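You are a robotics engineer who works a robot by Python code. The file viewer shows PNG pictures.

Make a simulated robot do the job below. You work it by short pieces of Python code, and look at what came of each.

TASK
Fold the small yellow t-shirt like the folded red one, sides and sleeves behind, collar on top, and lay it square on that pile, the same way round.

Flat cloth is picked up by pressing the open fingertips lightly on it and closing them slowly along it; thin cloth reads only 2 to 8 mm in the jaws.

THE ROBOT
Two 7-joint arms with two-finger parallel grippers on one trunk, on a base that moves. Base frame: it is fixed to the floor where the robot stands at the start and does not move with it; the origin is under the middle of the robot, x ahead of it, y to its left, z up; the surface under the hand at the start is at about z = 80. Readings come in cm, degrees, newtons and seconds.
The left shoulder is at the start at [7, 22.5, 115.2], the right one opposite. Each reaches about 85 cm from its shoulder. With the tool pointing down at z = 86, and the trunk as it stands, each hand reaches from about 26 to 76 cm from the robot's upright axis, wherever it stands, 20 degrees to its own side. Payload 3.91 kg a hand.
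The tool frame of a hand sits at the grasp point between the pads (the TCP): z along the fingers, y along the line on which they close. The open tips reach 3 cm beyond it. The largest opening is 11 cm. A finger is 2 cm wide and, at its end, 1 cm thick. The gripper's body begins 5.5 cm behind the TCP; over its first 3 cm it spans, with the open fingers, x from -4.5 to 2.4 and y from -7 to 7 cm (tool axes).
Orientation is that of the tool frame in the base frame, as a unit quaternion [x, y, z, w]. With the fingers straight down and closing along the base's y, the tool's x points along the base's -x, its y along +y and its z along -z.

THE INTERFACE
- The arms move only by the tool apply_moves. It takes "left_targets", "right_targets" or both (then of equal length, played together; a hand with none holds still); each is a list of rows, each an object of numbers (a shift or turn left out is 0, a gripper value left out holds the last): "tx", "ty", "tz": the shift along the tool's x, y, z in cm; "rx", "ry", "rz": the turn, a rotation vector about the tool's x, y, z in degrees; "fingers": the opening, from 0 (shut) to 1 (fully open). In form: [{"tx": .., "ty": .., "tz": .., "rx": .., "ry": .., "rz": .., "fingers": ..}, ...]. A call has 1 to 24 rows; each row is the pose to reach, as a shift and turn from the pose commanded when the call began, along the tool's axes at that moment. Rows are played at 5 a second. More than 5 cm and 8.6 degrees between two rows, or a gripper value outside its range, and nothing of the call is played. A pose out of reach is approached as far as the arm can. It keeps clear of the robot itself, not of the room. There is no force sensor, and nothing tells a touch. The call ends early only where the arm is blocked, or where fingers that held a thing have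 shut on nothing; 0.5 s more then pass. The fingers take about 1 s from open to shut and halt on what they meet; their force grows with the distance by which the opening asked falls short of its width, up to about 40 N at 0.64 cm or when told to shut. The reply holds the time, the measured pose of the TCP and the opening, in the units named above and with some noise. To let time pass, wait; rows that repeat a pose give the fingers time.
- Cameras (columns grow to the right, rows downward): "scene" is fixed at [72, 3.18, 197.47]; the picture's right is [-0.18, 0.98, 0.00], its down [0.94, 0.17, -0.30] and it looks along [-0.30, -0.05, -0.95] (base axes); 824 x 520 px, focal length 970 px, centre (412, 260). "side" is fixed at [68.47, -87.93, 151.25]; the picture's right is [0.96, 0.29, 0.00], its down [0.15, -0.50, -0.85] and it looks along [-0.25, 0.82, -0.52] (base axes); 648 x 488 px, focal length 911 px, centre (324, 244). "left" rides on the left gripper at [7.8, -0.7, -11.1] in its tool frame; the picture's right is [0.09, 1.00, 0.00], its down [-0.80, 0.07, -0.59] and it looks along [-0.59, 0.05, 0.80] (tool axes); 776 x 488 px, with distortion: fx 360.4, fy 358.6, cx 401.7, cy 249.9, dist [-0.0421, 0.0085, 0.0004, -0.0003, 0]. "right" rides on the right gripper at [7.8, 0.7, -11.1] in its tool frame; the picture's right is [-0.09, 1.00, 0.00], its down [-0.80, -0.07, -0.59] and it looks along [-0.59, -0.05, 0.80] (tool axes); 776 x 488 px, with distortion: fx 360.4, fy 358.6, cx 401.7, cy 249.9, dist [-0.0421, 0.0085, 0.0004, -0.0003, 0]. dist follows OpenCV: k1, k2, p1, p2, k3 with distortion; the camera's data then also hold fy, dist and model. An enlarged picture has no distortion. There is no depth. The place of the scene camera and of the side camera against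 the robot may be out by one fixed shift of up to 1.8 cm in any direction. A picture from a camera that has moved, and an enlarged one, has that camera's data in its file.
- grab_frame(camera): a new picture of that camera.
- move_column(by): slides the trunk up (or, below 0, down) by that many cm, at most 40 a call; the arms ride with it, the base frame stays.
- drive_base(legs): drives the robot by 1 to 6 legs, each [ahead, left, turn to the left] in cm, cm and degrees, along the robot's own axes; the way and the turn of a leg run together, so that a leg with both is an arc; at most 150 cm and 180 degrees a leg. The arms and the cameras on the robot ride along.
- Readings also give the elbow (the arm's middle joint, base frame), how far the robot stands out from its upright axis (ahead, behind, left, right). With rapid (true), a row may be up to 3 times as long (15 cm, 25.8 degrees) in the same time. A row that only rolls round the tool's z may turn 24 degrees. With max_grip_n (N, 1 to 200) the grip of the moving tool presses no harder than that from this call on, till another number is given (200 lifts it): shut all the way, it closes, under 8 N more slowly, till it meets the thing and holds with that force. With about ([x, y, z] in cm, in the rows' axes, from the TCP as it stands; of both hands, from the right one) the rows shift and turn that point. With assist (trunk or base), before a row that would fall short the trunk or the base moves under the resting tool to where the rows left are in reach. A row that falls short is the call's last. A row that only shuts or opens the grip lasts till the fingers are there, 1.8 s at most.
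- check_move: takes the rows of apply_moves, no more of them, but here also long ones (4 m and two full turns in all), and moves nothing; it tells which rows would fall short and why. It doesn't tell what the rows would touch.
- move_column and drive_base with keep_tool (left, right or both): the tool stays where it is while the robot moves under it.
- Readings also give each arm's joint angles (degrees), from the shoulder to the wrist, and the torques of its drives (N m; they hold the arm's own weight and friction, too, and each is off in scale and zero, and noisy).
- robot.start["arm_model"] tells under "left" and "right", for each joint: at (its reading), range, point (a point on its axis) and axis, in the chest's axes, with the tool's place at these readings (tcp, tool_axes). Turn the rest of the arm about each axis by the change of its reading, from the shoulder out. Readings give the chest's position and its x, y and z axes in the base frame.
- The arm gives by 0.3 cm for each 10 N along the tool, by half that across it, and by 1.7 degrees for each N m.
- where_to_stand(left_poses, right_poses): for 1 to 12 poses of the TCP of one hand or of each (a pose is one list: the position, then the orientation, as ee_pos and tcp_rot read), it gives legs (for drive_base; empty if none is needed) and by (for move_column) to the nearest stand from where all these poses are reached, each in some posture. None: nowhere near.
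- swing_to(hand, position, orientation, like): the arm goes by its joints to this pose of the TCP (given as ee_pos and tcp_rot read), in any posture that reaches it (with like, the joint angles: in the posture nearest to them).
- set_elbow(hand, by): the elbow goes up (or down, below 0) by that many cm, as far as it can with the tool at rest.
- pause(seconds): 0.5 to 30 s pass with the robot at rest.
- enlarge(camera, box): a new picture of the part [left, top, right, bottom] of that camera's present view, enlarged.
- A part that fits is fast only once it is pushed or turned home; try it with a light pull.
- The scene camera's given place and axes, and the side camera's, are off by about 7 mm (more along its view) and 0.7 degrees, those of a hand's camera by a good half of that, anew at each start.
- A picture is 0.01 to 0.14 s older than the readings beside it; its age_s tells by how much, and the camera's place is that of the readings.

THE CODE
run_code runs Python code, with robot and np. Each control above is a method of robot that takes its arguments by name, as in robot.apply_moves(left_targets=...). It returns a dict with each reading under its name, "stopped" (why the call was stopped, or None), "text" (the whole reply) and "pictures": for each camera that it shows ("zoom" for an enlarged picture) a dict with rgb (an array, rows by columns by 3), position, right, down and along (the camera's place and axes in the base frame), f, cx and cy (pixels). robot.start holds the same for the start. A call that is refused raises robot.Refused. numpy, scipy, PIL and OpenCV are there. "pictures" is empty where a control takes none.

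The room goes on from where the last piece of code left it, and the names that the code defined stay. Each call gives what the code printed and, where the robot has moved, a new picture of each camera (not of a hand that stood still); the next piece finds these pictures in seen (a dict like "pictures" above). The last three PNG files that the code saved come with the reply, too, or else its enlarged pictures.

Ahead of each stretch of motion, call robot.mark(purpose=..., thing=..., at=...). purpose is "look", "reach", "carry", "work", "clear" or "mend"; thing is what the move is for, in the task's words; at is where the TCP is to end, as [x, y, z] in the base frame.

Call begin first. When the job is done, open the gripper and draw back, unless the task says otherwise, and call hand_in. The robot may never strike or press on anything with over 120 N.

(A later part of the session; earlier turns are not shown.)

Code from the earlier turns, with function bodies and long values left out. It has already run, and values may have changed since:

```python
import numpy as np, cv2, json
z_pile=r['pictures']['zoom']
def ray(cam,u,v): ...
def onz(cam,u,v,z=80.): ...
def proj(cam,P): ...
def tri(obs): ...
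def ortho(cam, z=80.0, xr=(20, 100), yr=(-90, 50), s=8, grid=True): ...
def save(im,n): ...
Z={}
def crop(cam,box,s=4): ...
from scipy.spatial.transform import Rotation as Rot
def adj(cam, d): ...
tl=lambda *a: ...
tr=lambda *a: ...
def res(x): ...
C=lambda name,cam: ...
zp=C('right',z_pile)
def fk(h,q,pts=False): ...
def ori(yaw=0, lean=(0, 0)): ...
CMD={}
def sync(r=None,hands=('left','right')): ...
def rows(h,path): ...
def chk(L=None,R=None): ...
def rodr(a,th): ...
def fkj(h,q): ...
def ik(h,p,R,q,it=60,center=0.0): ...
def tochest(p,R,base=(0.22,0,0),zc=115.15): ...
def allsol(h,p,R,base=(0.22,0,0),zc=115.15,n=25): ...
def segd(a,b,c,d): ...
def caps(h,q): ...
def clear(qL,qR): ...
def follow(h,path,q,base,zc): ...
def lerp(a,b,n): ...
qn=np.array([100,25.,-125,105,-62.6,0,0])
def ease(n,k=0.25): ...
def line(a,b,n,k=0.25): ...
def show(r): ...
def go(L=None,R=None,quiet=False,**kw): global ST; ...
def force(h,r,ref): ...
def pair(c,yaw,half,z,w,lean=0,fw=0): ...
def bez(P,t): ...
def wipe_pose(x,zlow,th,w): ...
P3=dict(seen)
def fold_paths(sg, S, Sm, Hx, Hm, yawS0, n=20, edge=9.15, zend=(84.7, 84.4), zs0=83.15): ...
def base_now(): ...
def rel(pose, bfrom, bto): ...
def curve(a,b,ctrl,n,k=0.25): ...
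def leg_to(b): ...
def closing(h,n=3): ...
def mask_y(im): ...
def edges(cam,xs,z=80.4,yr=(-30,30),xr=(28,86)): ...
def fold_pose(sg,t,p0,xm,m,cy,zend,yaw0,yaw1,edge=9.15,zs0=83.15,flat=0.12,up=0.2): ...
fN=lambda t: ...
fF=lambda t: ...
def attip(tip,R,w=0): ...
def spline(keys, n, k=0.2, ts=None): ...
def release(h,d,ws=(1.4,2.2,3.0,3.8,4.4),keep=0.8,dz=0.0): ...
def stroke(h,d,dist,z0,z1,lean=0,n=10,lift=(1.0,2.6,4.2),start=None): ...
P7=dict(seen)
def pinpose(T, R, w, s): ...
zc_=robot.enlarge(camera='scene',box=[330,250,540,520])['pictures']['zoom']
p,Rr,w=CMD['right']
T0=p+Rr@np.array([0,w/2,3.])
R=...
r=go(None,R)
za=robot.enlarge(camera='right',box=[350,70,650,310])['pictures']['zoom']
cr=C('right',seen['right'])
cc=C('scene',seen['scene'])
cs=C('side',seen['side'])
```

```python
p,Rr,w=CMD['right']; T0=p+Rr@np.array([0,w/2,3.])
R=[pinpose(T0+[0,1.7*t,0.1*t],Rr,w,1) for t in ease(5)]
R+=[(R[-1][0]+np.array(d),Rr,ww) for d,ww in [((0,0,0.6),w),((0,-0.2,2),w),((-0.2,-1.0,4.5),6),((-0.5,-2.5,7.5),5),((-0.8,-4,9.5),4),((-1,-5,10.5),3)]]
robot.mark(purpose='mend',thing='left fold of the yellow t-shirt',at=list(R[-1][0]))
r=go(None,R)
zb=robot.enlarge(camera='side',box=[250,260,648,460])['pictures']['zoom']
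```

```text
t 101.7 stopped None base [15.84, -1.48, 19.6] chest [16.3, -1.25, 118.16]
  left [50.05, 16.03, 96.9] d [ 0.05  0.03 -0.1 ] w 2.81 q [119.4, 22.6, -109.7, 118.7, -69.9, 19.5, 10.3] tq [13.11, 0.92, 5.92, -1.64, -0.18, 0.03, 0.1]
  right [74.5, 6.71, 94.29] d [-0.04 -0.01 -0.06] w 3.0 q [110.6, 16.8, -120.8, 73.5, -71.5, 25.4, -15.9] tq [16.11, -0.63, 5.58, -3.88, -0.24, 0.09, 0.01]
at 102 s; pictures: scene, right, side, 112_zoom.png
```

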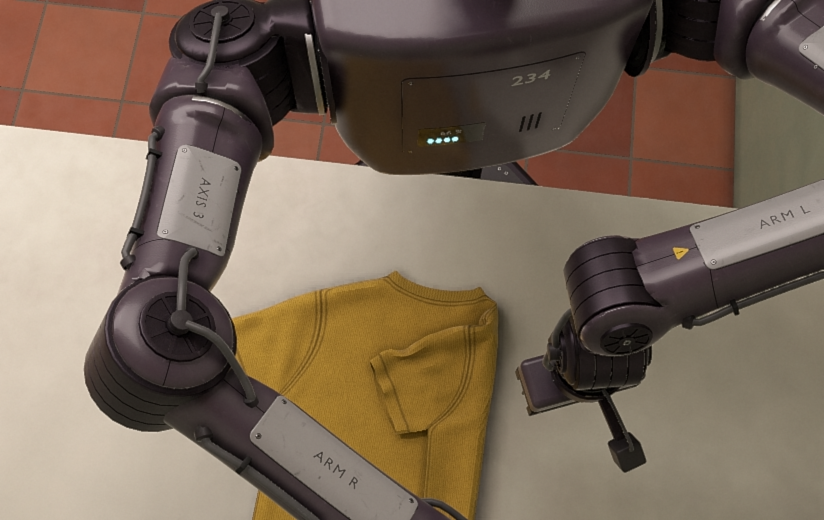

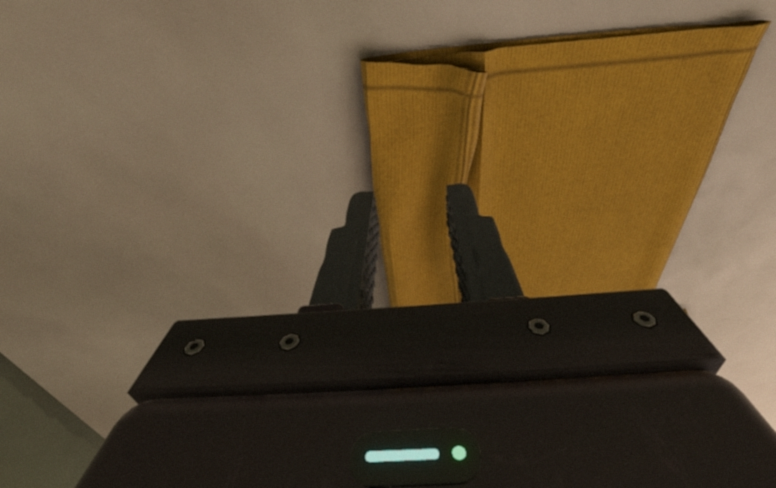

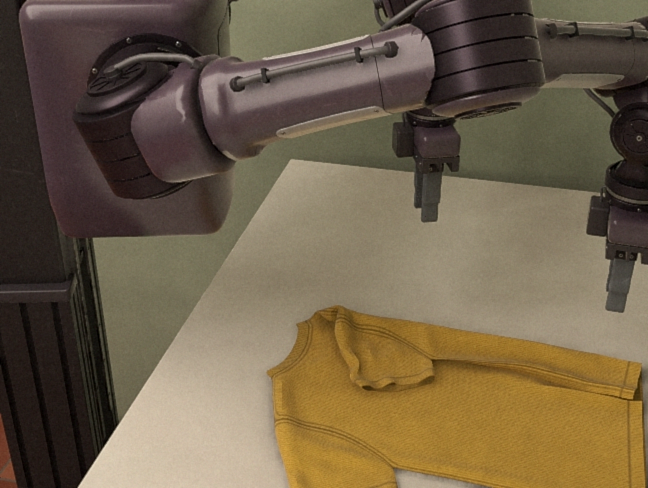

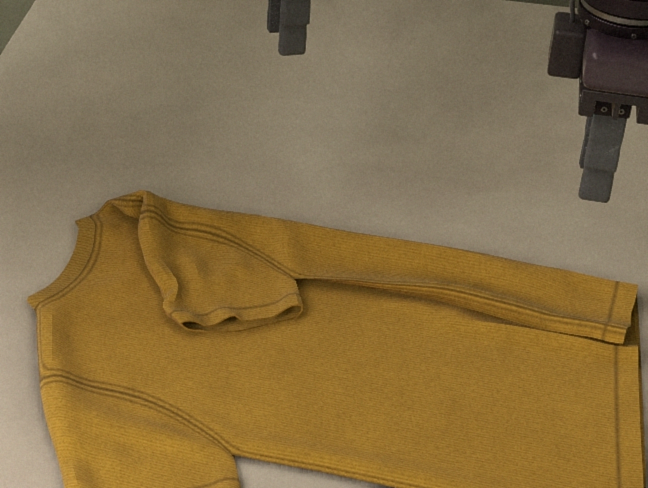

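```python
P10=dict(seen)
cr=C('right',seen['right']);cc=C('scene',seen['scene']);cs=C('side',seen['side'])
print(edges(cc,[44,48,52,56,60,62,64,66],z=80.6)); print(edges(cr,[62,66,70,74,78],z=80.5))
print('R hem corner',onz(cr,768,21,80.3),'L fold corner',onz(cr,362,59,80.6))
c=C('scene',Z['c1'])
for z in (15,22,30): print('column foot',z,onz(c,322,275,z),onz(c,477,298,z))
c2=C('side',P3['side']);c3=C('scene',P3['scene'])
Hc=np.array([79.6,-15.2]);al=50
din=np.array([-np.sin(np.radians(al)),np.cos(np.radians(al))]); hp=Hc+din*2.2; print(hp)
far=[(np.array([*hp,83.2]),ori(180+al),0),(np.array([77.3,-9.5,87]),ori(180),0),(np.array([76.7,-4.8,84.5]),ori(180-al),0),(np.array([80.5,-1.5,84.3]),ori(180-al,(12,8)),0)]
near=[(np.array([47,-22.5,83.2]),ori(212),0),attip((46.7,-10,90.8),ori(180,(-24,0))),attip((46.5,2,83),ori(150)),attip((51,8,82.5),ori(150,(10,11)))]
for base in [(15.8,2,-20),(16,4,-24),(17.5,3,-20),(17.5,3,-24),(17,5,-26)]:
    a=follow('left',far[:1]*3+far,qn,base,118.2)[3:];b=follow('right',near[:1]*3+near,qn,base,118.2)[3:]
    print(base,'err',round(max(x[1] for x in a),1),round(max(x[1] for x in b),1),'marg',[round(x[2]) for x in a],[round(x[2]) for x in b],'clear',[round(clear(x[0],y[0]),1) for x,y in zip(a,b)],a[0][0][3].round())
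```

```text
[(44, np.float64(9.1), np.float64(-20.9)), (48, np.float64(9.2), np.float64(-22.4)), (52, np.float64(9.1), np.float64(-19.0)), (56, np.float64(9.3), np.float64(-9.9)), (60, np.float64(9.3), np.float64(-1.9)), (62, np.float64(9.4), np.float64(2.3)), (64, np.float64(7.4), np.float64(7.2)), (66, np.float64(-13.6), np.float64(-15.7))]
[(62, np.float64(9.2), np.float64(-15.5)), (66, np.float64(9.3), np.float64(-15.5)), (70, np.float64(9.4), np.float64(-15.5)), (74, np.float64(9.2), np.float64(-15.3)), (78, np.float64(9.2), np.float64(-15.3))]
R hem corner [ 79.88 -15.56  80.3 ] L fold corner [79.2   9.08 80.6 ]
column foot 15 [-10.85  -8.82  15.  ] [-11.13   8.38  15.  ]
column foot 22 [-7.71 -8.36 22.  ] [-7.98  8.17 22.  ]
column foot 30 [-4.12 -7.83 30.  ] [-4.38  7.94 30.  ]
[ 77.91 -13.79]
(15.8, 2, -20) err 0.0 0.0 marg [10, 13, 9, 12] [23, 11, 12, 12] clear [np.float64(14.3), np.float64(4.4), np.float64(7.6), np.float64(7.5)] 29.0
(16, 4, -24) err 0.0 0.0 marg [15, 15, 11, 13] [23, 10, 12, 12] clear [np.float64(15.0), np.float64(5.3), np.float64(8.5), np.float64(8.5)] 31.0
(17.5, 3, -20) err 0.0 0.0 marg [14, 15, 11, 13] [22, 11, 14, 13] clear [np.float64(15.0), np.float64(5.5), np.float64(8.6), np.float64(8.5)] 33.0
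(17.5, 3, -24) err 0.0 0.0 marg [17, 17, 12, 14] [23, 11, 11, 10] clear [np.float64(15.0), np.float64(6.5), np.float64(8.6), np.float64(8.6)] 43.0
(17, 5, -26) err 0.0 0.0 marg [17, 17, 12, 13] [23, 10, 12, 12] clear [np.float64(15.0), np.float64(6.2), np.float64(9.3), np.float64(9.3)] 38.0
at 102 s; pictures: none, as the robot has not moved
```

```python
def leg_to(b):
    n=base_now(); dth=b[2]-n[2]; d=Rot.from_euler('z',-(n[2]+dth/2),degrees=True).as_matrix()[:2,:2]@(np.array(b[:2])-n[:2])
    k=1/np.sinc(np.radians(dth)/2/np.pi); return [float(d[0]*k),float(d[1]*k),float(dth)]
B2=(17,3.5,-23)
robot.mark(purpose='reach',thing='right sleeve and hem corner of the yellow t-shirt',at=[47,-22.5,89])
r=robot.drive_base(legs=[leg_to(B2)]); ST=r; sync(r); show(r)
L=curve(CMD['left'],((77.9,-13.8,88.5),ori(230),2.4),[(72,-10,95)],16);R=curve(CMD['right'],((47.3,-22.6,88.5),ori(210),2.6),[(52,-27,93)],16)
r=chk(L,R)
if 'fall short' not in r['text']: r=go(L,R)
```

```text
t 104.3 stopped None base [16.97, 3.98, -23.0] chest [17.42, 3.37, 118.16]
  left [53.9, -6.8, 96.91] d [0. 0. 0.] w 2.81 q [119.5, 22.7, -109.7, 118.8, -69.9, 19.5, 10.3] tq [12.93, 1.83, 5.93, -1.94, -0.13, 0.04, 0.09]
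  right [65.61, -30.3, 94.26] d [0. 0. 0.] w 3.0 q [110.5, 16.7, -120.9, 73.3, -71.5, 25.5, -16.0] tq [16.27, -0.46, 6.15, -4.08, -0.17, -0.06, 0.07]
every row is in reach
t 108.5 stopped None base [16.97, 3.98, -23.0] chest [17.42, 3.34, 118.07]
  left [77.86, -13.73, 88.51] d [-0.04  0.07  0.01] w 2.55 q [97.8, 0.8, -121.2, 45.0, -72.3, 26.8, 29.4] tq [20.89, 1.05, 3.49, -2.94, -0.14, 0.1, 0.07]
  right [47.29, -22.51, 88.51] d [-0.01  0.09  0.01] w 2.7 q [115.7, 31.6, -125.0, 122.8, -61.1, 7.2, -56.3] tq [11.2, -0.99, 6.4, -1.59, -0.22, -0.01, 0.01]
at 108 s; pictures: scene, right, left, side
```

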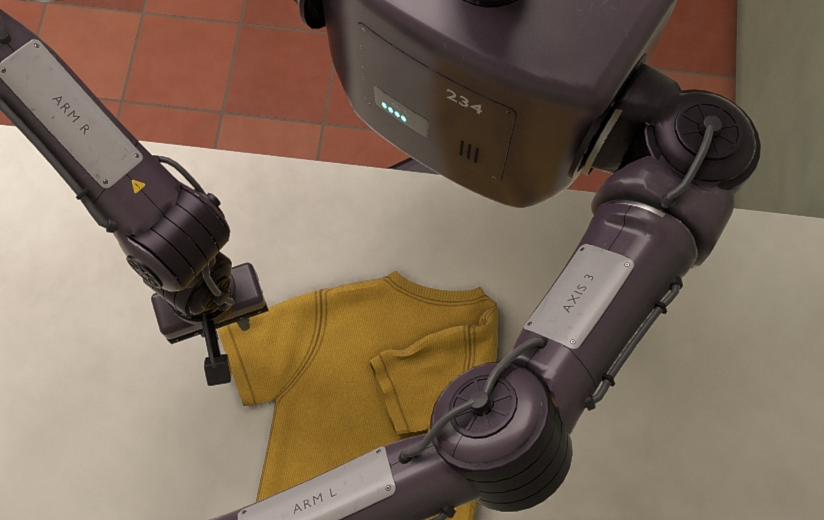

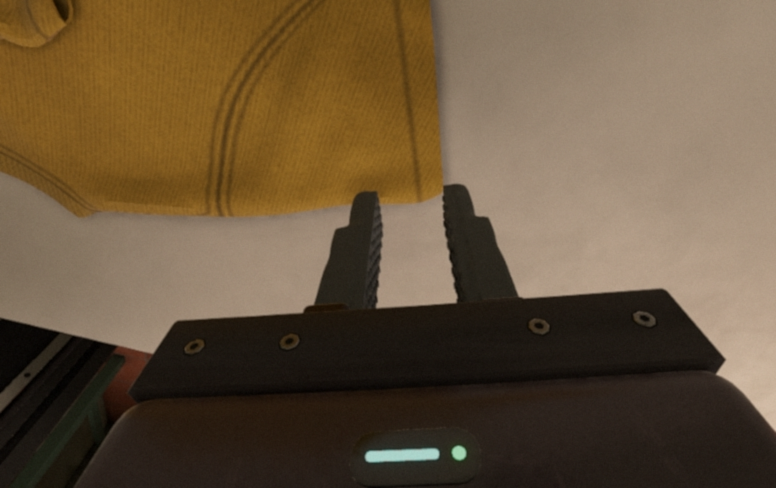

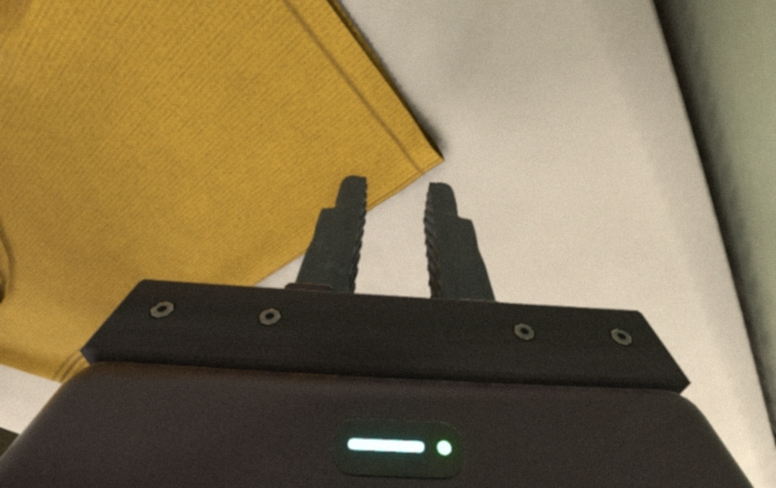

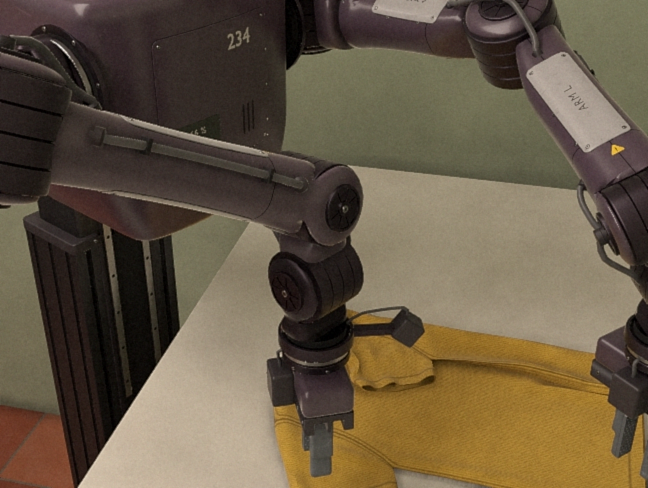

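```python
P11=dict(seen)
cr=C('right',seen['right']);cl=C('left',seen['left'])
print('corner',onz(cl,444,160,80.3),'hem pt',onz(cl,330,3,80.3),'side pt',onz(cl,260,283,80.3))
print('cuff',onz(cr,442,185,80.5),onz(cr,431,5,80.5),'top edge',onz(cr,420,203,80.5),onz(cr,222,217,80.4),'collar R',onz(cr,79,218,80.3))
save(np.hstack([ortho(cr,80.5,xr=(34,58),yr=(-28,-4),s=22),ortho(cl,80.4,xr=(60,84),yr=(-22,2),s=22)]),'a.png')
```

```text
corner [ 79.98 -15.35  80.3 ] hem pt [79.62 -6.05 80.3 ] side pt [ 64.41 -15.87  80.3 ]
cuff [ 46.91 -25.02  80.5 ] [ 54.48 -20.44  80.5 ] top edge [ 45.31 -24.38  80.5 ] [ 39.28 -13.62  80.4 ] collar R [35.28 -5.05 80.3 ]
at 108 s; pictures: a.png
```

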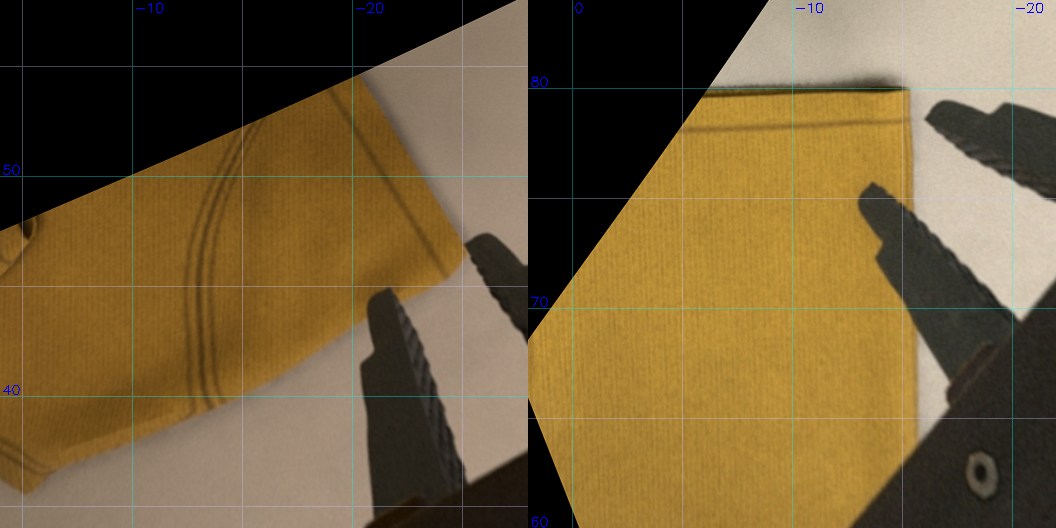

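```python
sR=np.array([47.0,-22.95]);hL=np.array([78.2,-13.95])
L=curve(CMD['left'],((*hL,83.13),ori(230),2.55),[(*hL,86)],8);R=curve(CMD['right'],((*sR,83.13),ori(211),2.7),[(*sR,86)],8)
robot.mark(purpose='reach',thing='right sleeve and hem corner of the yellow t-shirt',at=[*sR,83.13])
ref=ST; r=go(L,R); print(force('left',r,ref),force('right',r,ref))
ok=all(0.05<r[h+'_ee_pos'][2]-83.13<0.35 for h in('left','right'))
if ok:
    robot.mark(purpose='work',thing='pinch the right sleeve and hem corner of the yellow t-shirt',at=[*sR,83.13])
    r=go(closing('left'),closing('right'))
robot.enlarge(camera='right',box=[300,100,520,300]);robot.enlarge(camera='left',box=[290,100,510,300])
```

```text
t 110.5 stopped None base [16.97, 3.98, -23.0] chest [17.35, 3.34, 118.15]
  left [78.19, -13.89, 83.28] d [-0.01  0.06  0.15] w 2.55 q [91.1, -2.6, -124.1, 37.4, -68.2, 26.8, 28.1] tq [19.56, 0.04, 2.45, -2.89, -0.11, 0.11, 0.03]
  right [47.08, -22.86, 83.28] d [0.08 0.09 0.15] w 2.62 q [108.3, 30.1, -128.5, 119.0, -57.0, 0.4, -60.2] tq [10.79, -0.71, 5.31, -0.61, -0.07, 0.12, -0.01]
[-0.74  0.64  3.02] [ 1.9   1.34 -0.03]
t 117.1 stopped None base [16.97, 3.98, -23.0] chest [17.34, 3.35, 118.14]
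  left [78.18, -13.9, 83.27] d [-0.02  0.05  0.14] w 0.3 q [91.1, -2.3, -123.8, 37.8, -68.1, 26.6, 28.1] tq [19.24, 0.5, 2.62, -2.39, -0.11, 0.04, 0.09]
  right [47.12, -22.87, 83.29] d [0.12 0.08 0.16] w 0.34 q [108.3, 30.3, -128.6, 119.1, -56.9, 0.1, -60.3] tq [10.49, -1.06, 5.28, -0.36, -0.03, -0.01, 0.02]
at 117 s; pictures: scene, right, left, side, 120_zoom.png, 121_zoom.png
```

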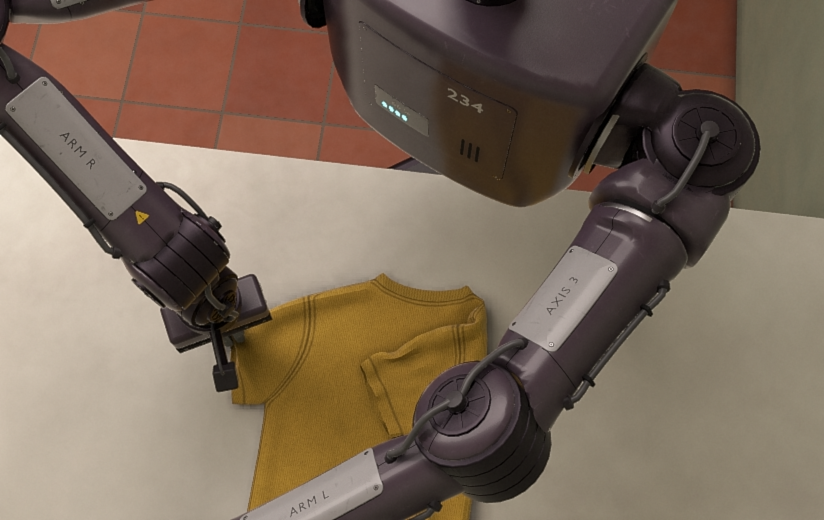

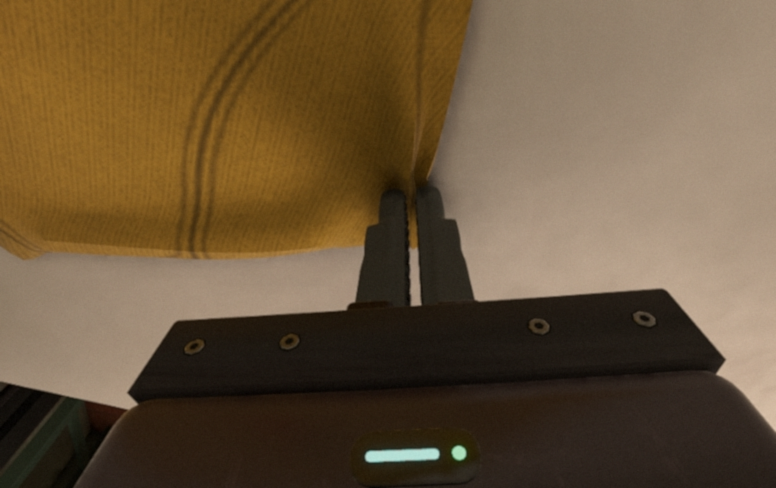

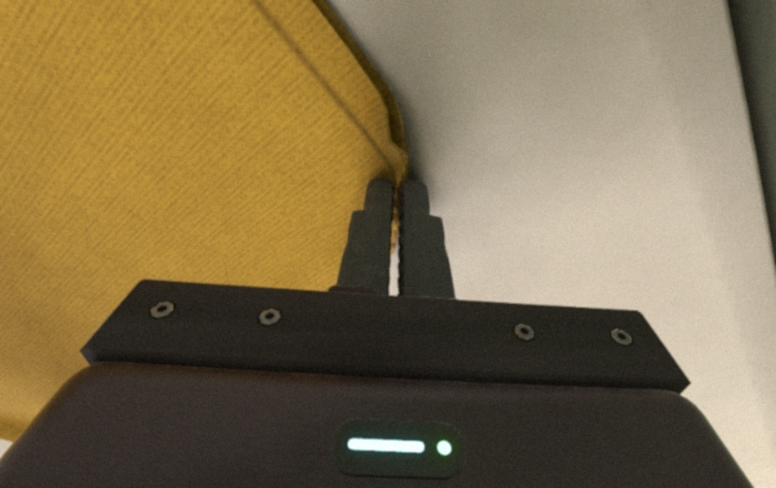

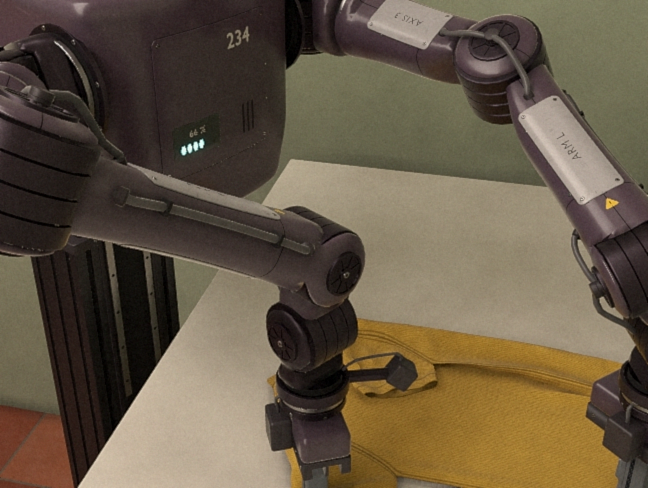

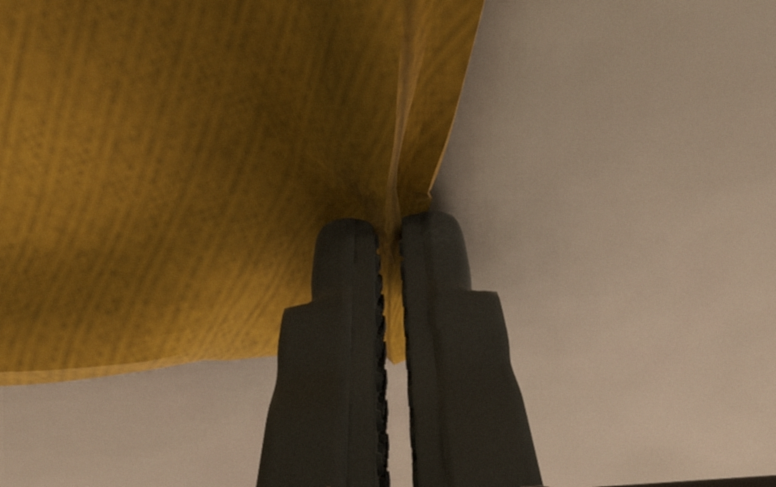

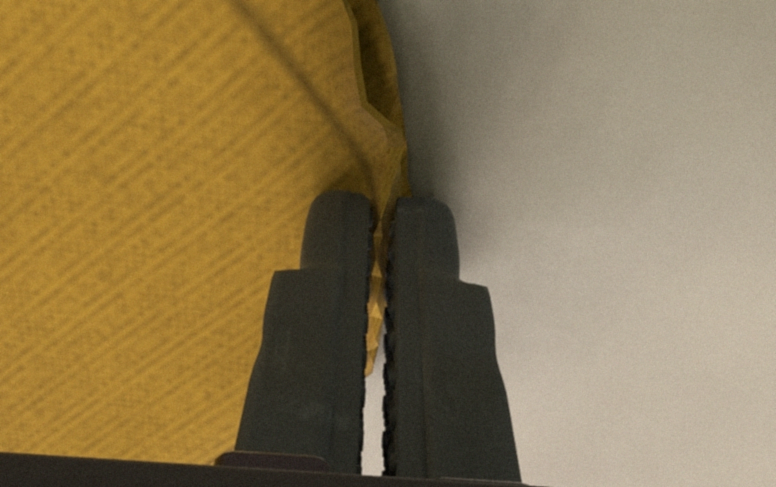

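```python
P12=dict(seen)
cc=C('scene',seen['scene']);cl=C('left',seen['left']);cr=C('right',seen['right'])
print(edges(cc,[38,40,42,44,56,58,60,62,63,64],z=80.6))
print('collar',onz(cc,381,273,80.3),onz(cc,468,286,80.3),onz(cr,22,261,80.3),'before',onz(C('scene',P11['scene']),393,271,80.3),onz(C('scene',P11['scene']),480,287,80.3))
print('hem pt',onz(cl,324,3,80.3))
save(np.hstack([ortho(C('scene',P11['scene']),80.6,xr=(30,68),yr=(-28,14),s=14),ortho(cc,80.6,xr=(30,68),yr=(-28,14),s=14)]),'a.png')
```

```text
[(38, np.float64(6.7), np.float64(-8.6)), (40, np.float64(7.1), np.float64(-13.2)), (42, np.float64(7.5), np.float64(-24.2)), (44, np.float64(7.8), np.float64(-19.1)), (56, np.float64(-1.2), np.float64(-17.0)), (58, np.float64(-4.5), np.float64(-16.8)), (60, np.float64(-7.0), np.float64(-16.7)), (62, np.float64(8.8), np.float64(-16.6)), (63, np.float64(8.8), np.float64(-16.6)), (64, np.float64(8.0), np.float64(-16.6))]
collar [36.19 -6.6  80.3 ] [35.95  4.42 80.3 ] [35.76 -6.45 80.3 ] before [35.66 -5.16 80.3 ] [35.81  5.92 80.3 ]
hem pt [80.55 -6.5  80.3 ]
at 117 s; pictures: a.png
```

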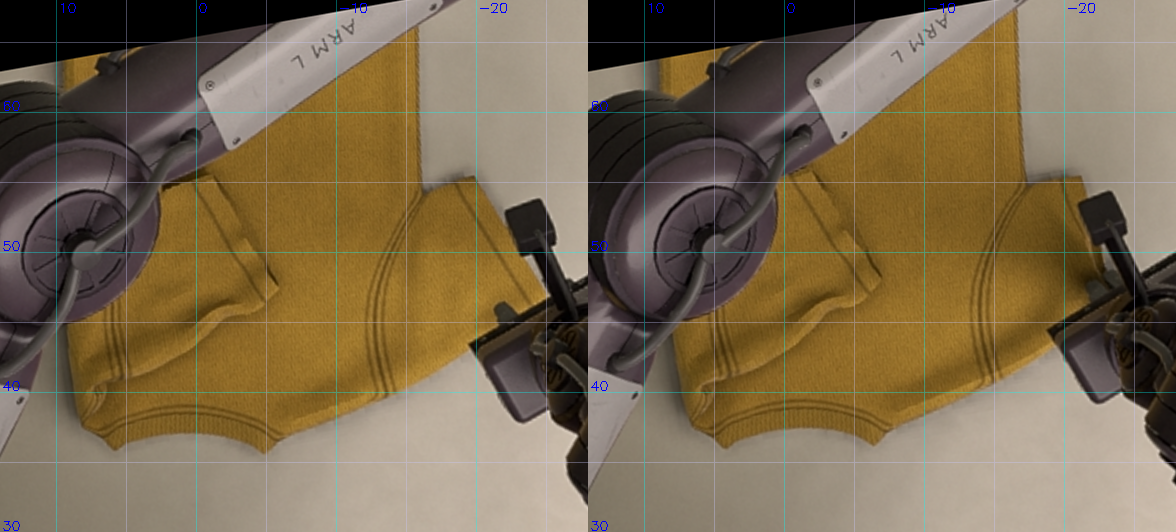

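```python
R=spline([(47,-22.95,80.15,211,0,0,0),(46.9,-21,85.3,204,-10,0,0),(46.8,-17,89.5,192,-20,4,0),(46.5,-11.3,90.8,180,-24,0,0),(46.2,-5.5,87.2,165,-15,0,0),(46.1,0.0,83.0,150,-3,0,0)],24,k=0.15)
L=spline([(78.2,-13.95,80.15,230,0,0,0),(78.0,-13.4,81.6,218,0,0,0),(77.8,-12.2,82.7,201,0,0,0),(77.6,-10.1,83.2,180,0,0,0),(77.4,-7.6,82.7,155,0,0,0),(77.2,-5.4,81.6,132,0,0,0)],24,k=0.15)
r=chk(L,R)
if 'fall short' not in r['text']:
    robot.mark(purpose='work',thing='fold the right side and sleeve of the yellow t-shirt behind',at=list(R[-1][0]))
    r=go(L,R)
    zb=robot.enlarge(camera='side',box=[250,280,648,488])['pictures']['zoom']
```

```text
every row is in reach
t 122.9 stopped None base [16.97, 3.98, -23.0] chest [17.45, 3.49, 118.11]
  left [77.17, -5.36, 84.63] d [-0.03  0.04  0.03] w 0.3 q [101.1, 17.2, -126.5, 68.8, -61.7, 21.3, -61.2] tq [19.07, 0.53, 5.21, -2.19, -0.18, 0.04, 0.08]
  right [46.34, 0.05, 85.96] d [ 0.08  0.05 -0.04] w 0.34 q [102.6, -7.0, -109.8, 107.9, -65.8, 8.3, 30.9] tq [10.02, 1.45, 6.9, -1.06, -0.12, 0.02, 0.06]
at 123 s; pictures: scene, right, left, side, 125_zoom.png
```

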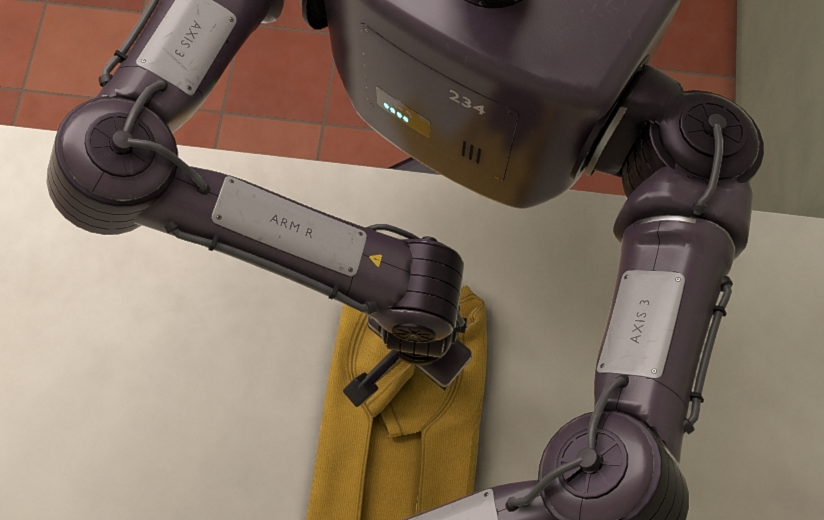

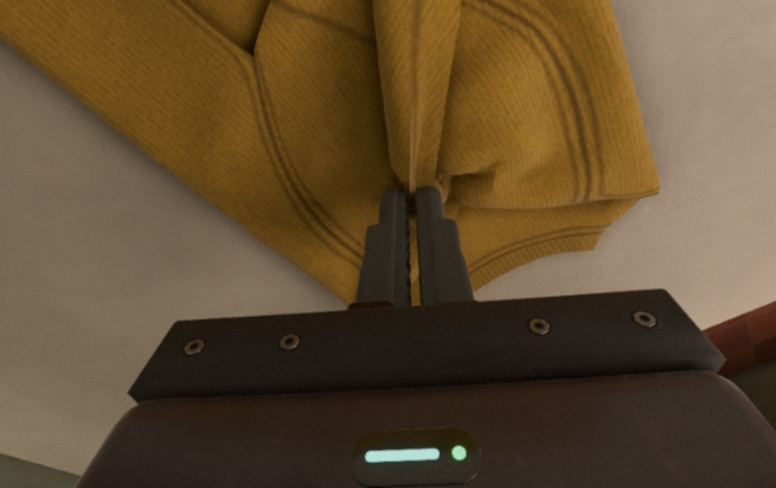

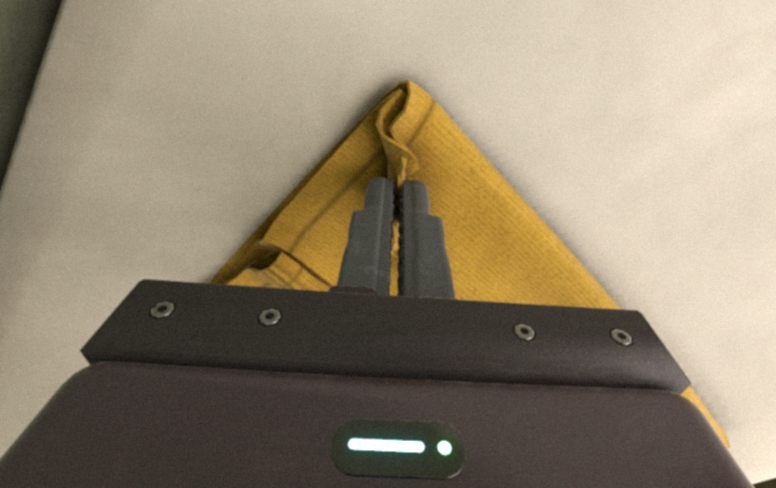

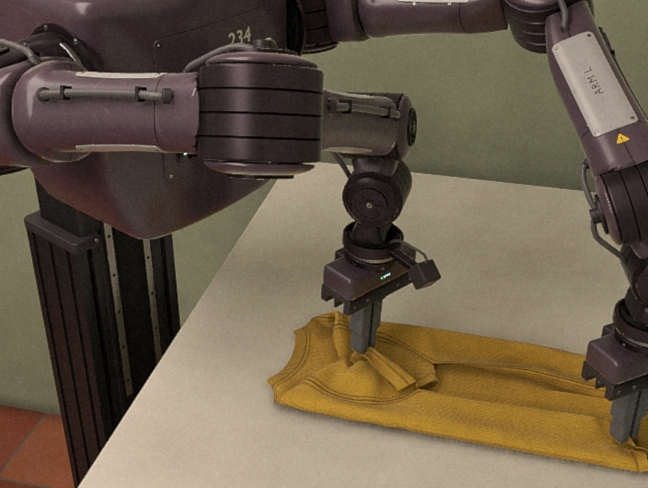

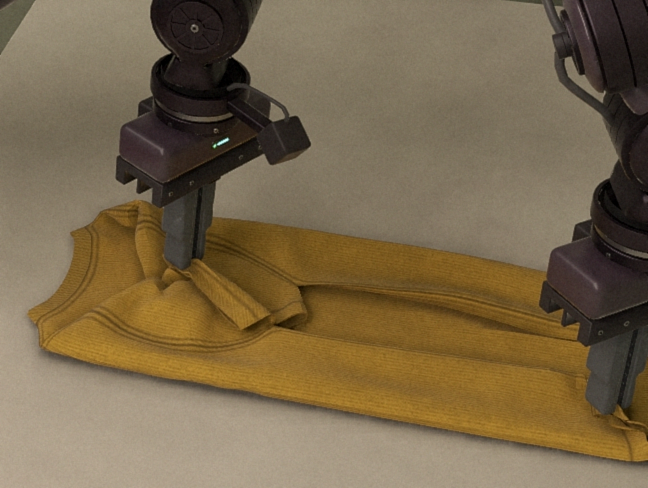

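```python
P13=dict(seen)
cc=C('scene',seen['scene']);cl=C('left',seen['left']);cr=C('right',seen['right'])
print(edges(cc,[42,44,48,52,56,58,60],z=80.8));print(edges(cr,[39,42,46,50,54,58],z=80.8));print(edges(cl,[60,64,68,72,76,79],z=80.6))
save(np.hstack([ortho(cc,80.8,xr=(30,84),yr=(-16,14),s=13),ortho(cr,80.8,xr=(30,84),yr=(-16,14),s=13),ortho(cl,80.8,xr=(30,84),yr=(-16,14),s=13)]),'a.png')
```

```text
[(42, np.float64(7.5), np.float64(-10.3)), (44, np.float64(7.8), np.float64(-10.3)), (48, np.float64(8.2), np.float64(-10.4)), (52, np.float64(8.3), np.float64(-10.2)), (56, np.float64(8.5), np.float64(-10.0)), (58, np.float64(8.7), np.float64(-9.9)), (60, np.float64(8.7), np.float64(-9.8))]
[(39, np.float64(4.5), np.float64(-10.5)), (42, np.float64(7.9), np.float64(-10.5)), (46, np.float64(8.1), np.float64(-10.5)), (50, np.float64(8.4), np.float64(-7.8)), (54, np.float64(8.7), np.float64(-2.1)), (58, np.float64(8.8), np.float64(3.3))]
[(60, None, None), (64, np.float64(-8.6), np.float64(-9.7)), (68, np.float64(-4.9), np.float64(-9.5)), (72, np.float64(-4.4), np.float64(-9.3)), (76, np.float64(2.4), np.float64(-9.1)), (79, np.float64(5.1), np.float64(-9.1))]
at 123 s; pictures: a.png
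```

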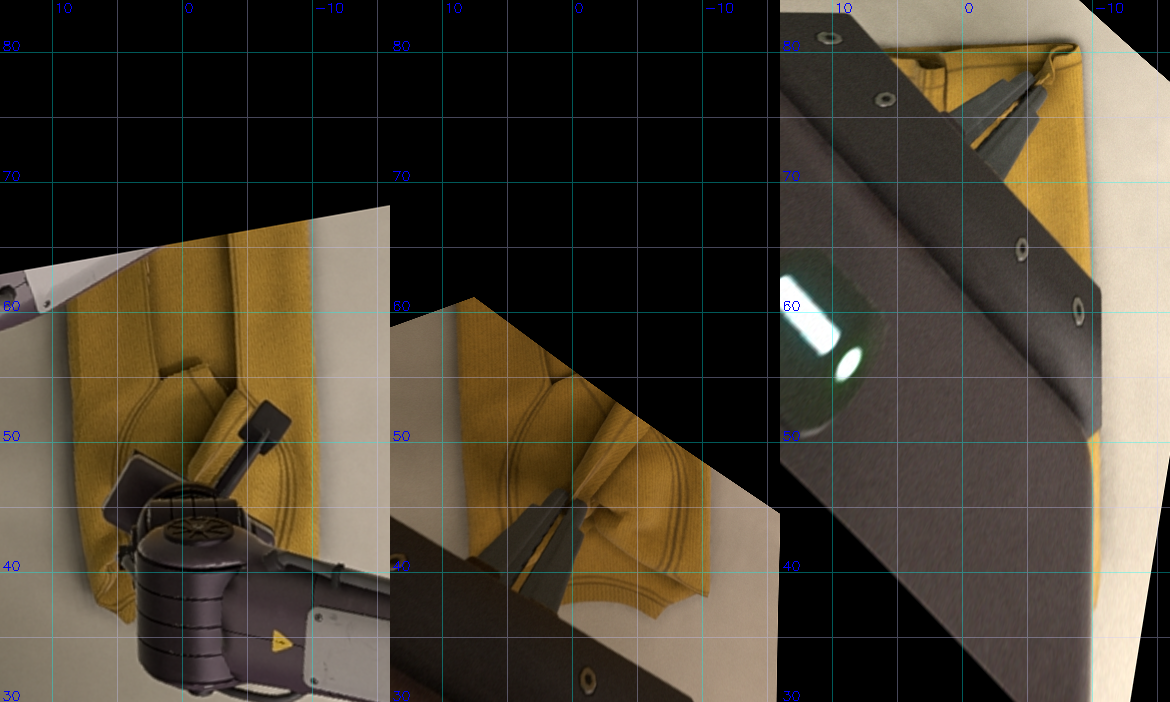

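```python
dR=np.array([np.sin(np.radians(30)),np.cos(np.radians(30))]); dL=np.array([np.sin(np.radians(48)),np.cos(np.radians(48))])
pre={h:[(CMD[h][0]+[0,dy,0],CMD[h][1],0) for dy in (0.35,0.7)] for h in CMD}
L=pre['left']+[(p+[0,0.7,0],R,w) for p,R,w in release('left',dL,ws=(1.4,2.2,3.0,3.8),dz=0.1)]
R=pre['right']+[(p+[0,0.7,0],R,w) for p,R,w in release('right',dR,ws=(1.4,2.2,3.0,3.8),dz=0.1)]
r=chk(L,R)
if 'fall short' not in r['text']:
    robot.mark(purpose='clear',thing='right flap of the yellow t-shirt',at=list(R[-1][0]))
    r=go(L,R)
    zb=robot.enlarge(camera='side',box=[250,280,648,488])['pictures']['zoom']
    za=robot.enlarge(camera='left',box=[250,50,530,300])['pictures']['zoom']
```

```text
every row is in reach
t 124.5 stopped None base [16.97, 3.98, -23.0] chest [17.47, 3.54, 118.11]
  left [78.27, -3.71, 84.71] d [0.06 0.08 0.01] w 3.76 q [101.4, 19.0, -127.3, 68.3, -61.5, 22.0, -63.5] tq [19.06, 0.08, 5.13, -2.19, -0.11, 0.0, 0.11]
  right [46.98, 1.89, 86.07] d [ 0.04  0.01 -0.03] w 3.8 q [102.3, -10.4, -109.0, 104.4, -66.4, 9.1, 31.1] tq [10.55, 1.02, 7.32, -1.24, -0.13, 0.21, 0.05]
at 124 s; pictures: scene, right, left, side, 129_zoom.png, 130_zoom.png
```

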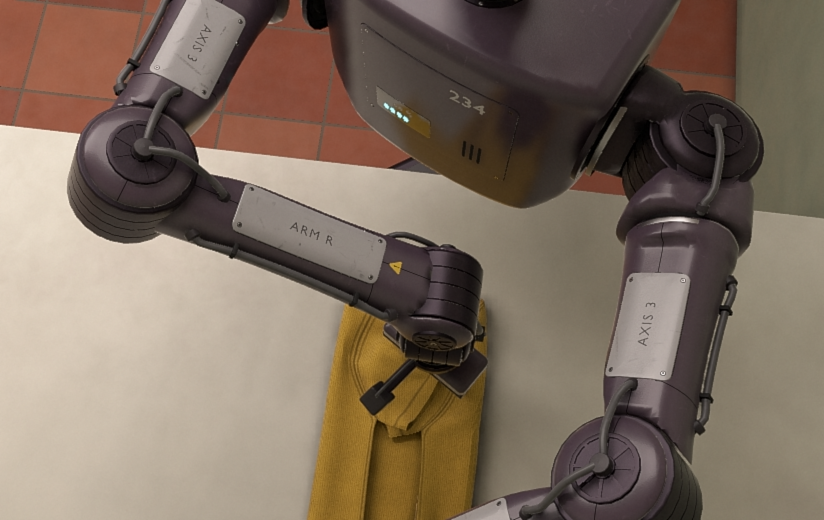

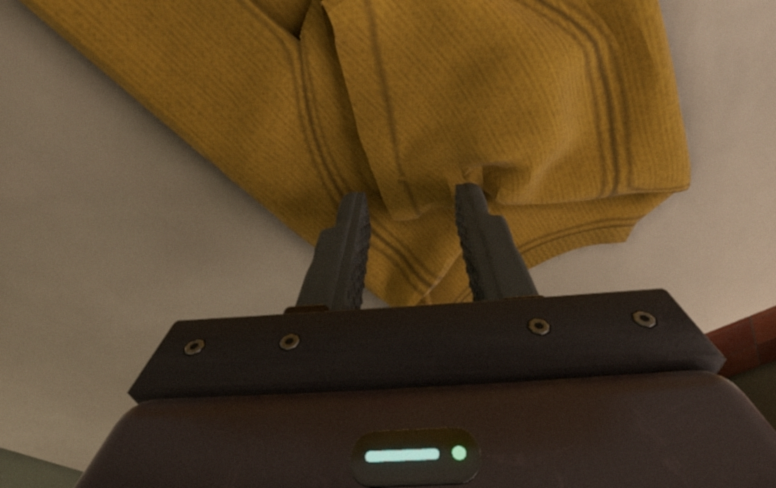

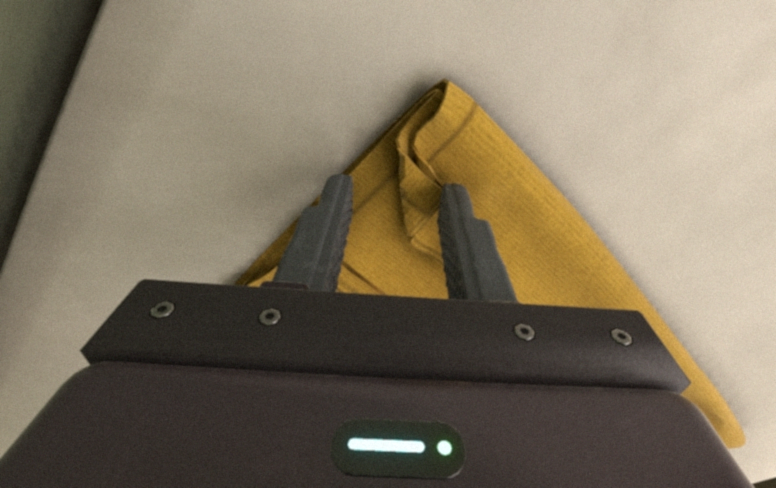

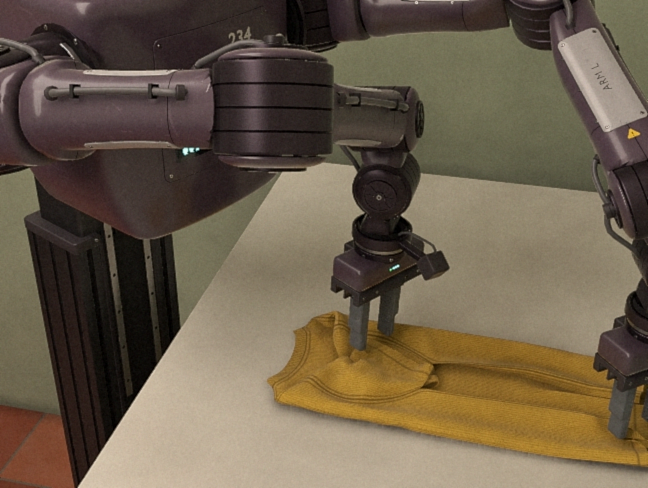

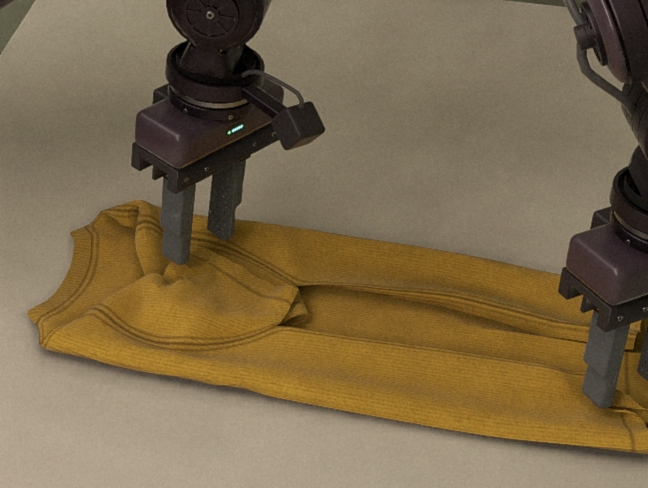

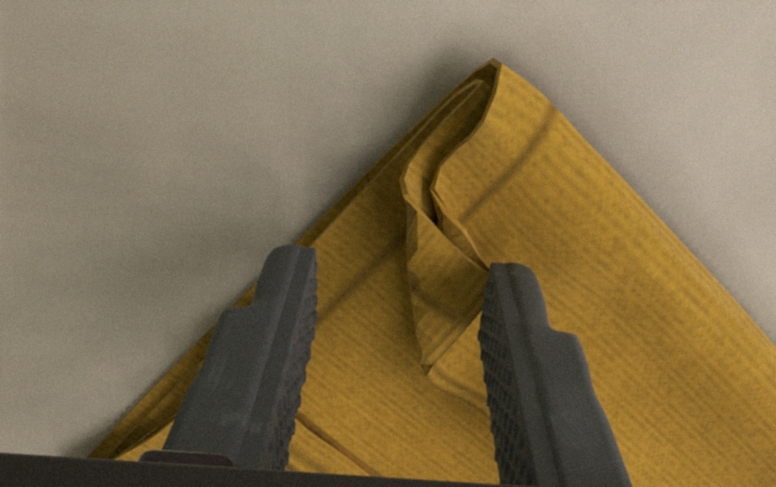

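```python
L=stroke('left',(0.87,0.5),4.4,81.35,81.0,lean=12,n=8,lift=(1.0,2.6,4.5,6))
R=line(CMD['right'],(np.array([48,-3,93]),ori(140),3.8),12)
R=curve(CMD['right'],(np.array([48,-3,93]),ori(140),3.8),[CMD['right'][0]+[0,0,5]],12)
r=chk(L,R)
if 'fall short' not in r['text']:
    robot.mark(purpose='work',thing='smooth the hem corner of the yellow t-shirt',at=list(L[-1][0]))
    r=go(L,R)
    zb=robot.enlarge(camera='side',box=[250,280,648,488])['pictures']['zoom']
    za=robot.enlarge(camera='left',box=[350,50,650,300])['pictures']['zoom']
```

```text
every row is in reach
t 127.4 stopped None base [16.97, 3.98, -23.0] chest [17.45, 3.5, 118.17]
  left [82.18, -1.45, 90.63] d [0.06 0.09 0.1 ] w 3.76 q [106.2, 20.1, -124.4, 68.8, -70.3, 12.6, -66.9] tq [18.84, -0.33, 4.97, -2.72, -0.24, -0.06, 0.08]
  right [48.05, -2.95, 92.95] d [ 0.05  0.05 -0.05] w 3.8 q [112.4, 0.6, -104.5, 113.6, -68.1, 14.6, 39.8] tq [10.94, 1.51, 7.19, -2.45, -0.23, 0.09, 0.01]
at 127 s; pictures: scene, right, left, side, 134_zoom.png, 135_zoom.png
```

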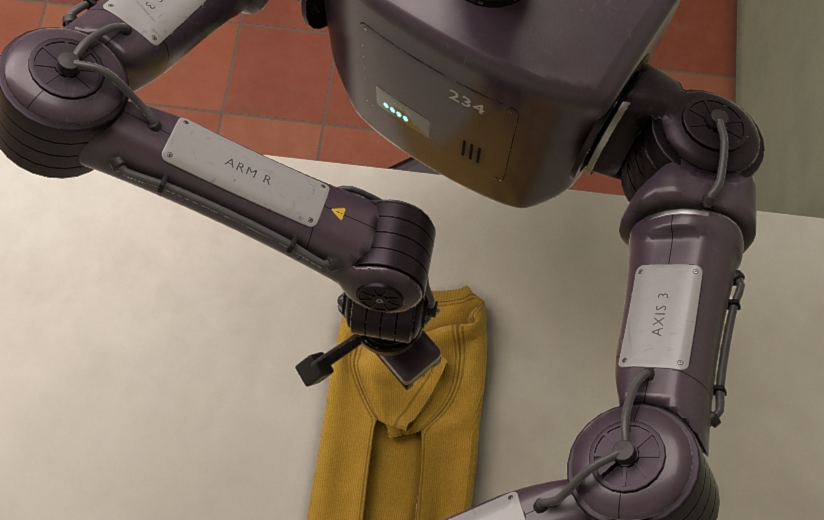

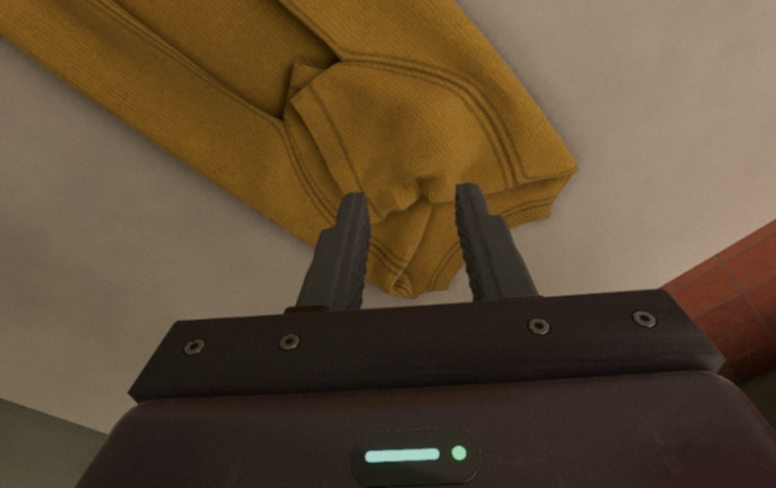

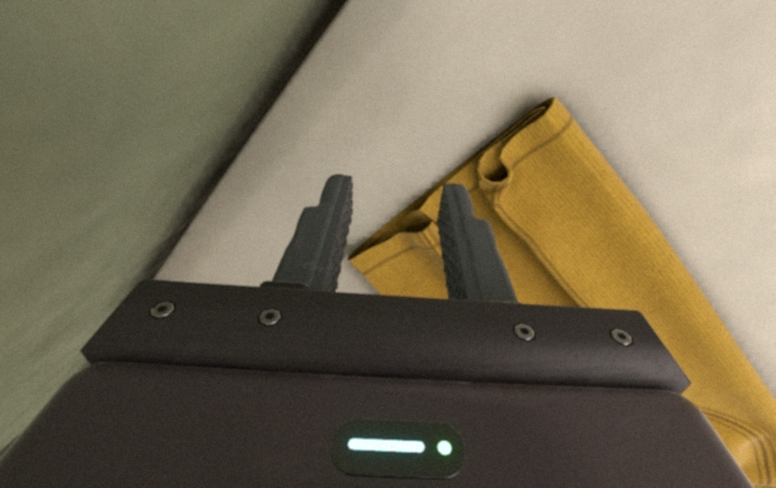

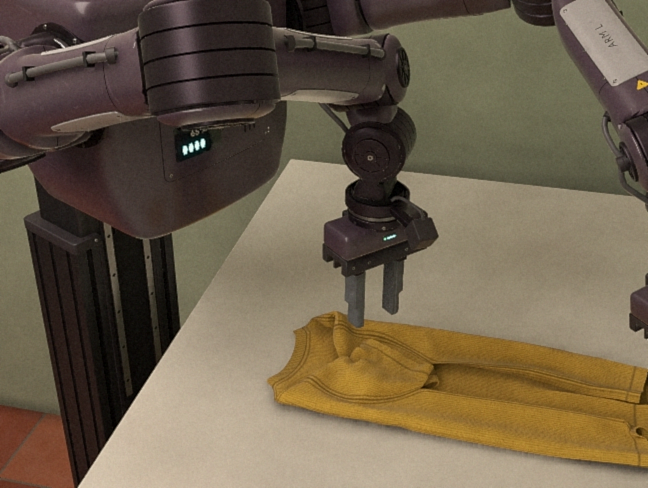

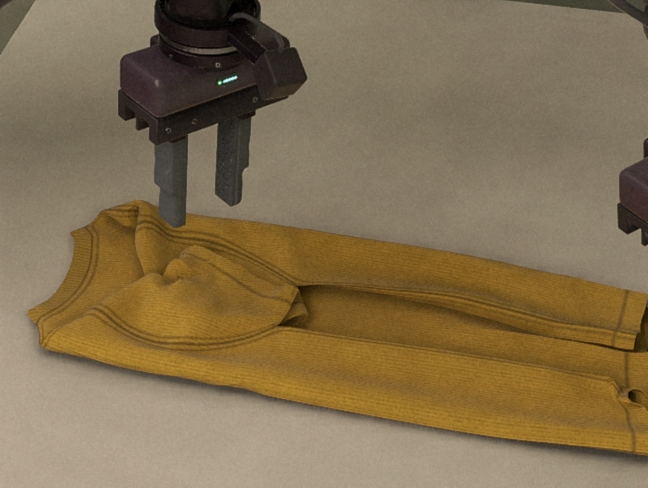

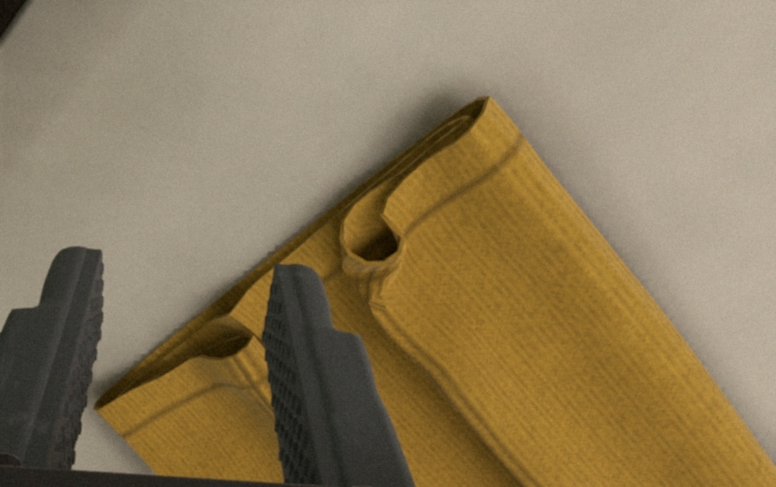

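```python
P14=dict(seen)
cc=C('scene',seen['scene']);cl=C('left',seen['left']);cr=C('right',seen['right'])
print(edges(cc,[42,44,48,52,56,58,60,62],z=80.8));print(edges(cr,[39,42,46,50,54,58],z=80.8));print(edges(cl,[60,64,68,72,76,79],z=80.6))
print('hem corners',onz(C('left',za),487,97,80.7),onz(C('left',za),95,406,80.7),'collar',onz(cr,551,217,80.3),onz(cr,446,290,80.3))
save(np.hstack([ortho(cr,80.8,xr=(30,84),yr=(-16,14),s=13),ortho(cl,80.8,xr=(30,84),yr=(-16,14),s=13)]),'a.png')
save(np.hstack([crop(P7['left'],(676,270,776,420),5),cv2.resize(z_pile['rgb'][70:420,0:470],(1007,750))]),'b.png')
save(ortho(zp,82.8,xr=(48,84),yr=(-90,-54),s=20),'c.png')
```

```text
[(42, np.float64(7.5), np.float64(0.1)), (44, np.float64(7.8), np.float64(-10.1)), (48, np.float64(8.2), np.float64(-9.7)), (52, np.float64(8.3), np.float64(-10.0)), (56, np.float64(8.5), np.float64(-9.8)), (58, np.float64(8.6), np.float64(-9.7)), (60, np.float64(8.7), np.float64(-9.7)), (62, np.float64(8.8), np.float64(-9.6))]
[(39, np.float64(7.5), np.float64(-10.0)), (42, np.float64(7.8), np.float64(-10.2)), (46, np.float64(2.9), np.float64(-10.3)), (50, np.float64(8.4), np.float64(-10.2)), (54, np.float64(8.6), np.float64(-7.9)), (58, np.float64(8.8), np.float64(-3.9))]
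[(60, np.float64(-6.1), np.float64(-9.7)), (64, np.float64(-6.1), np.float64(-9.5)), (68, np.float64(-1.9), np.float64(-9.4)), (72, np.float64(-0.3), np.float64(-9.2)), (76, np.float64(8.7), np.float64(-8.9)), (79, np.float64(8.5), np.float64(-8.6))]
hem corners [80.68 -8.58 80.7 ] [80.14  8.41 80.7 ] collar [35.77 -6.54 80.3 ] [35.75  4.14 80.3 ]
at 127 s; pictures: a.png, b.png, c.png
```

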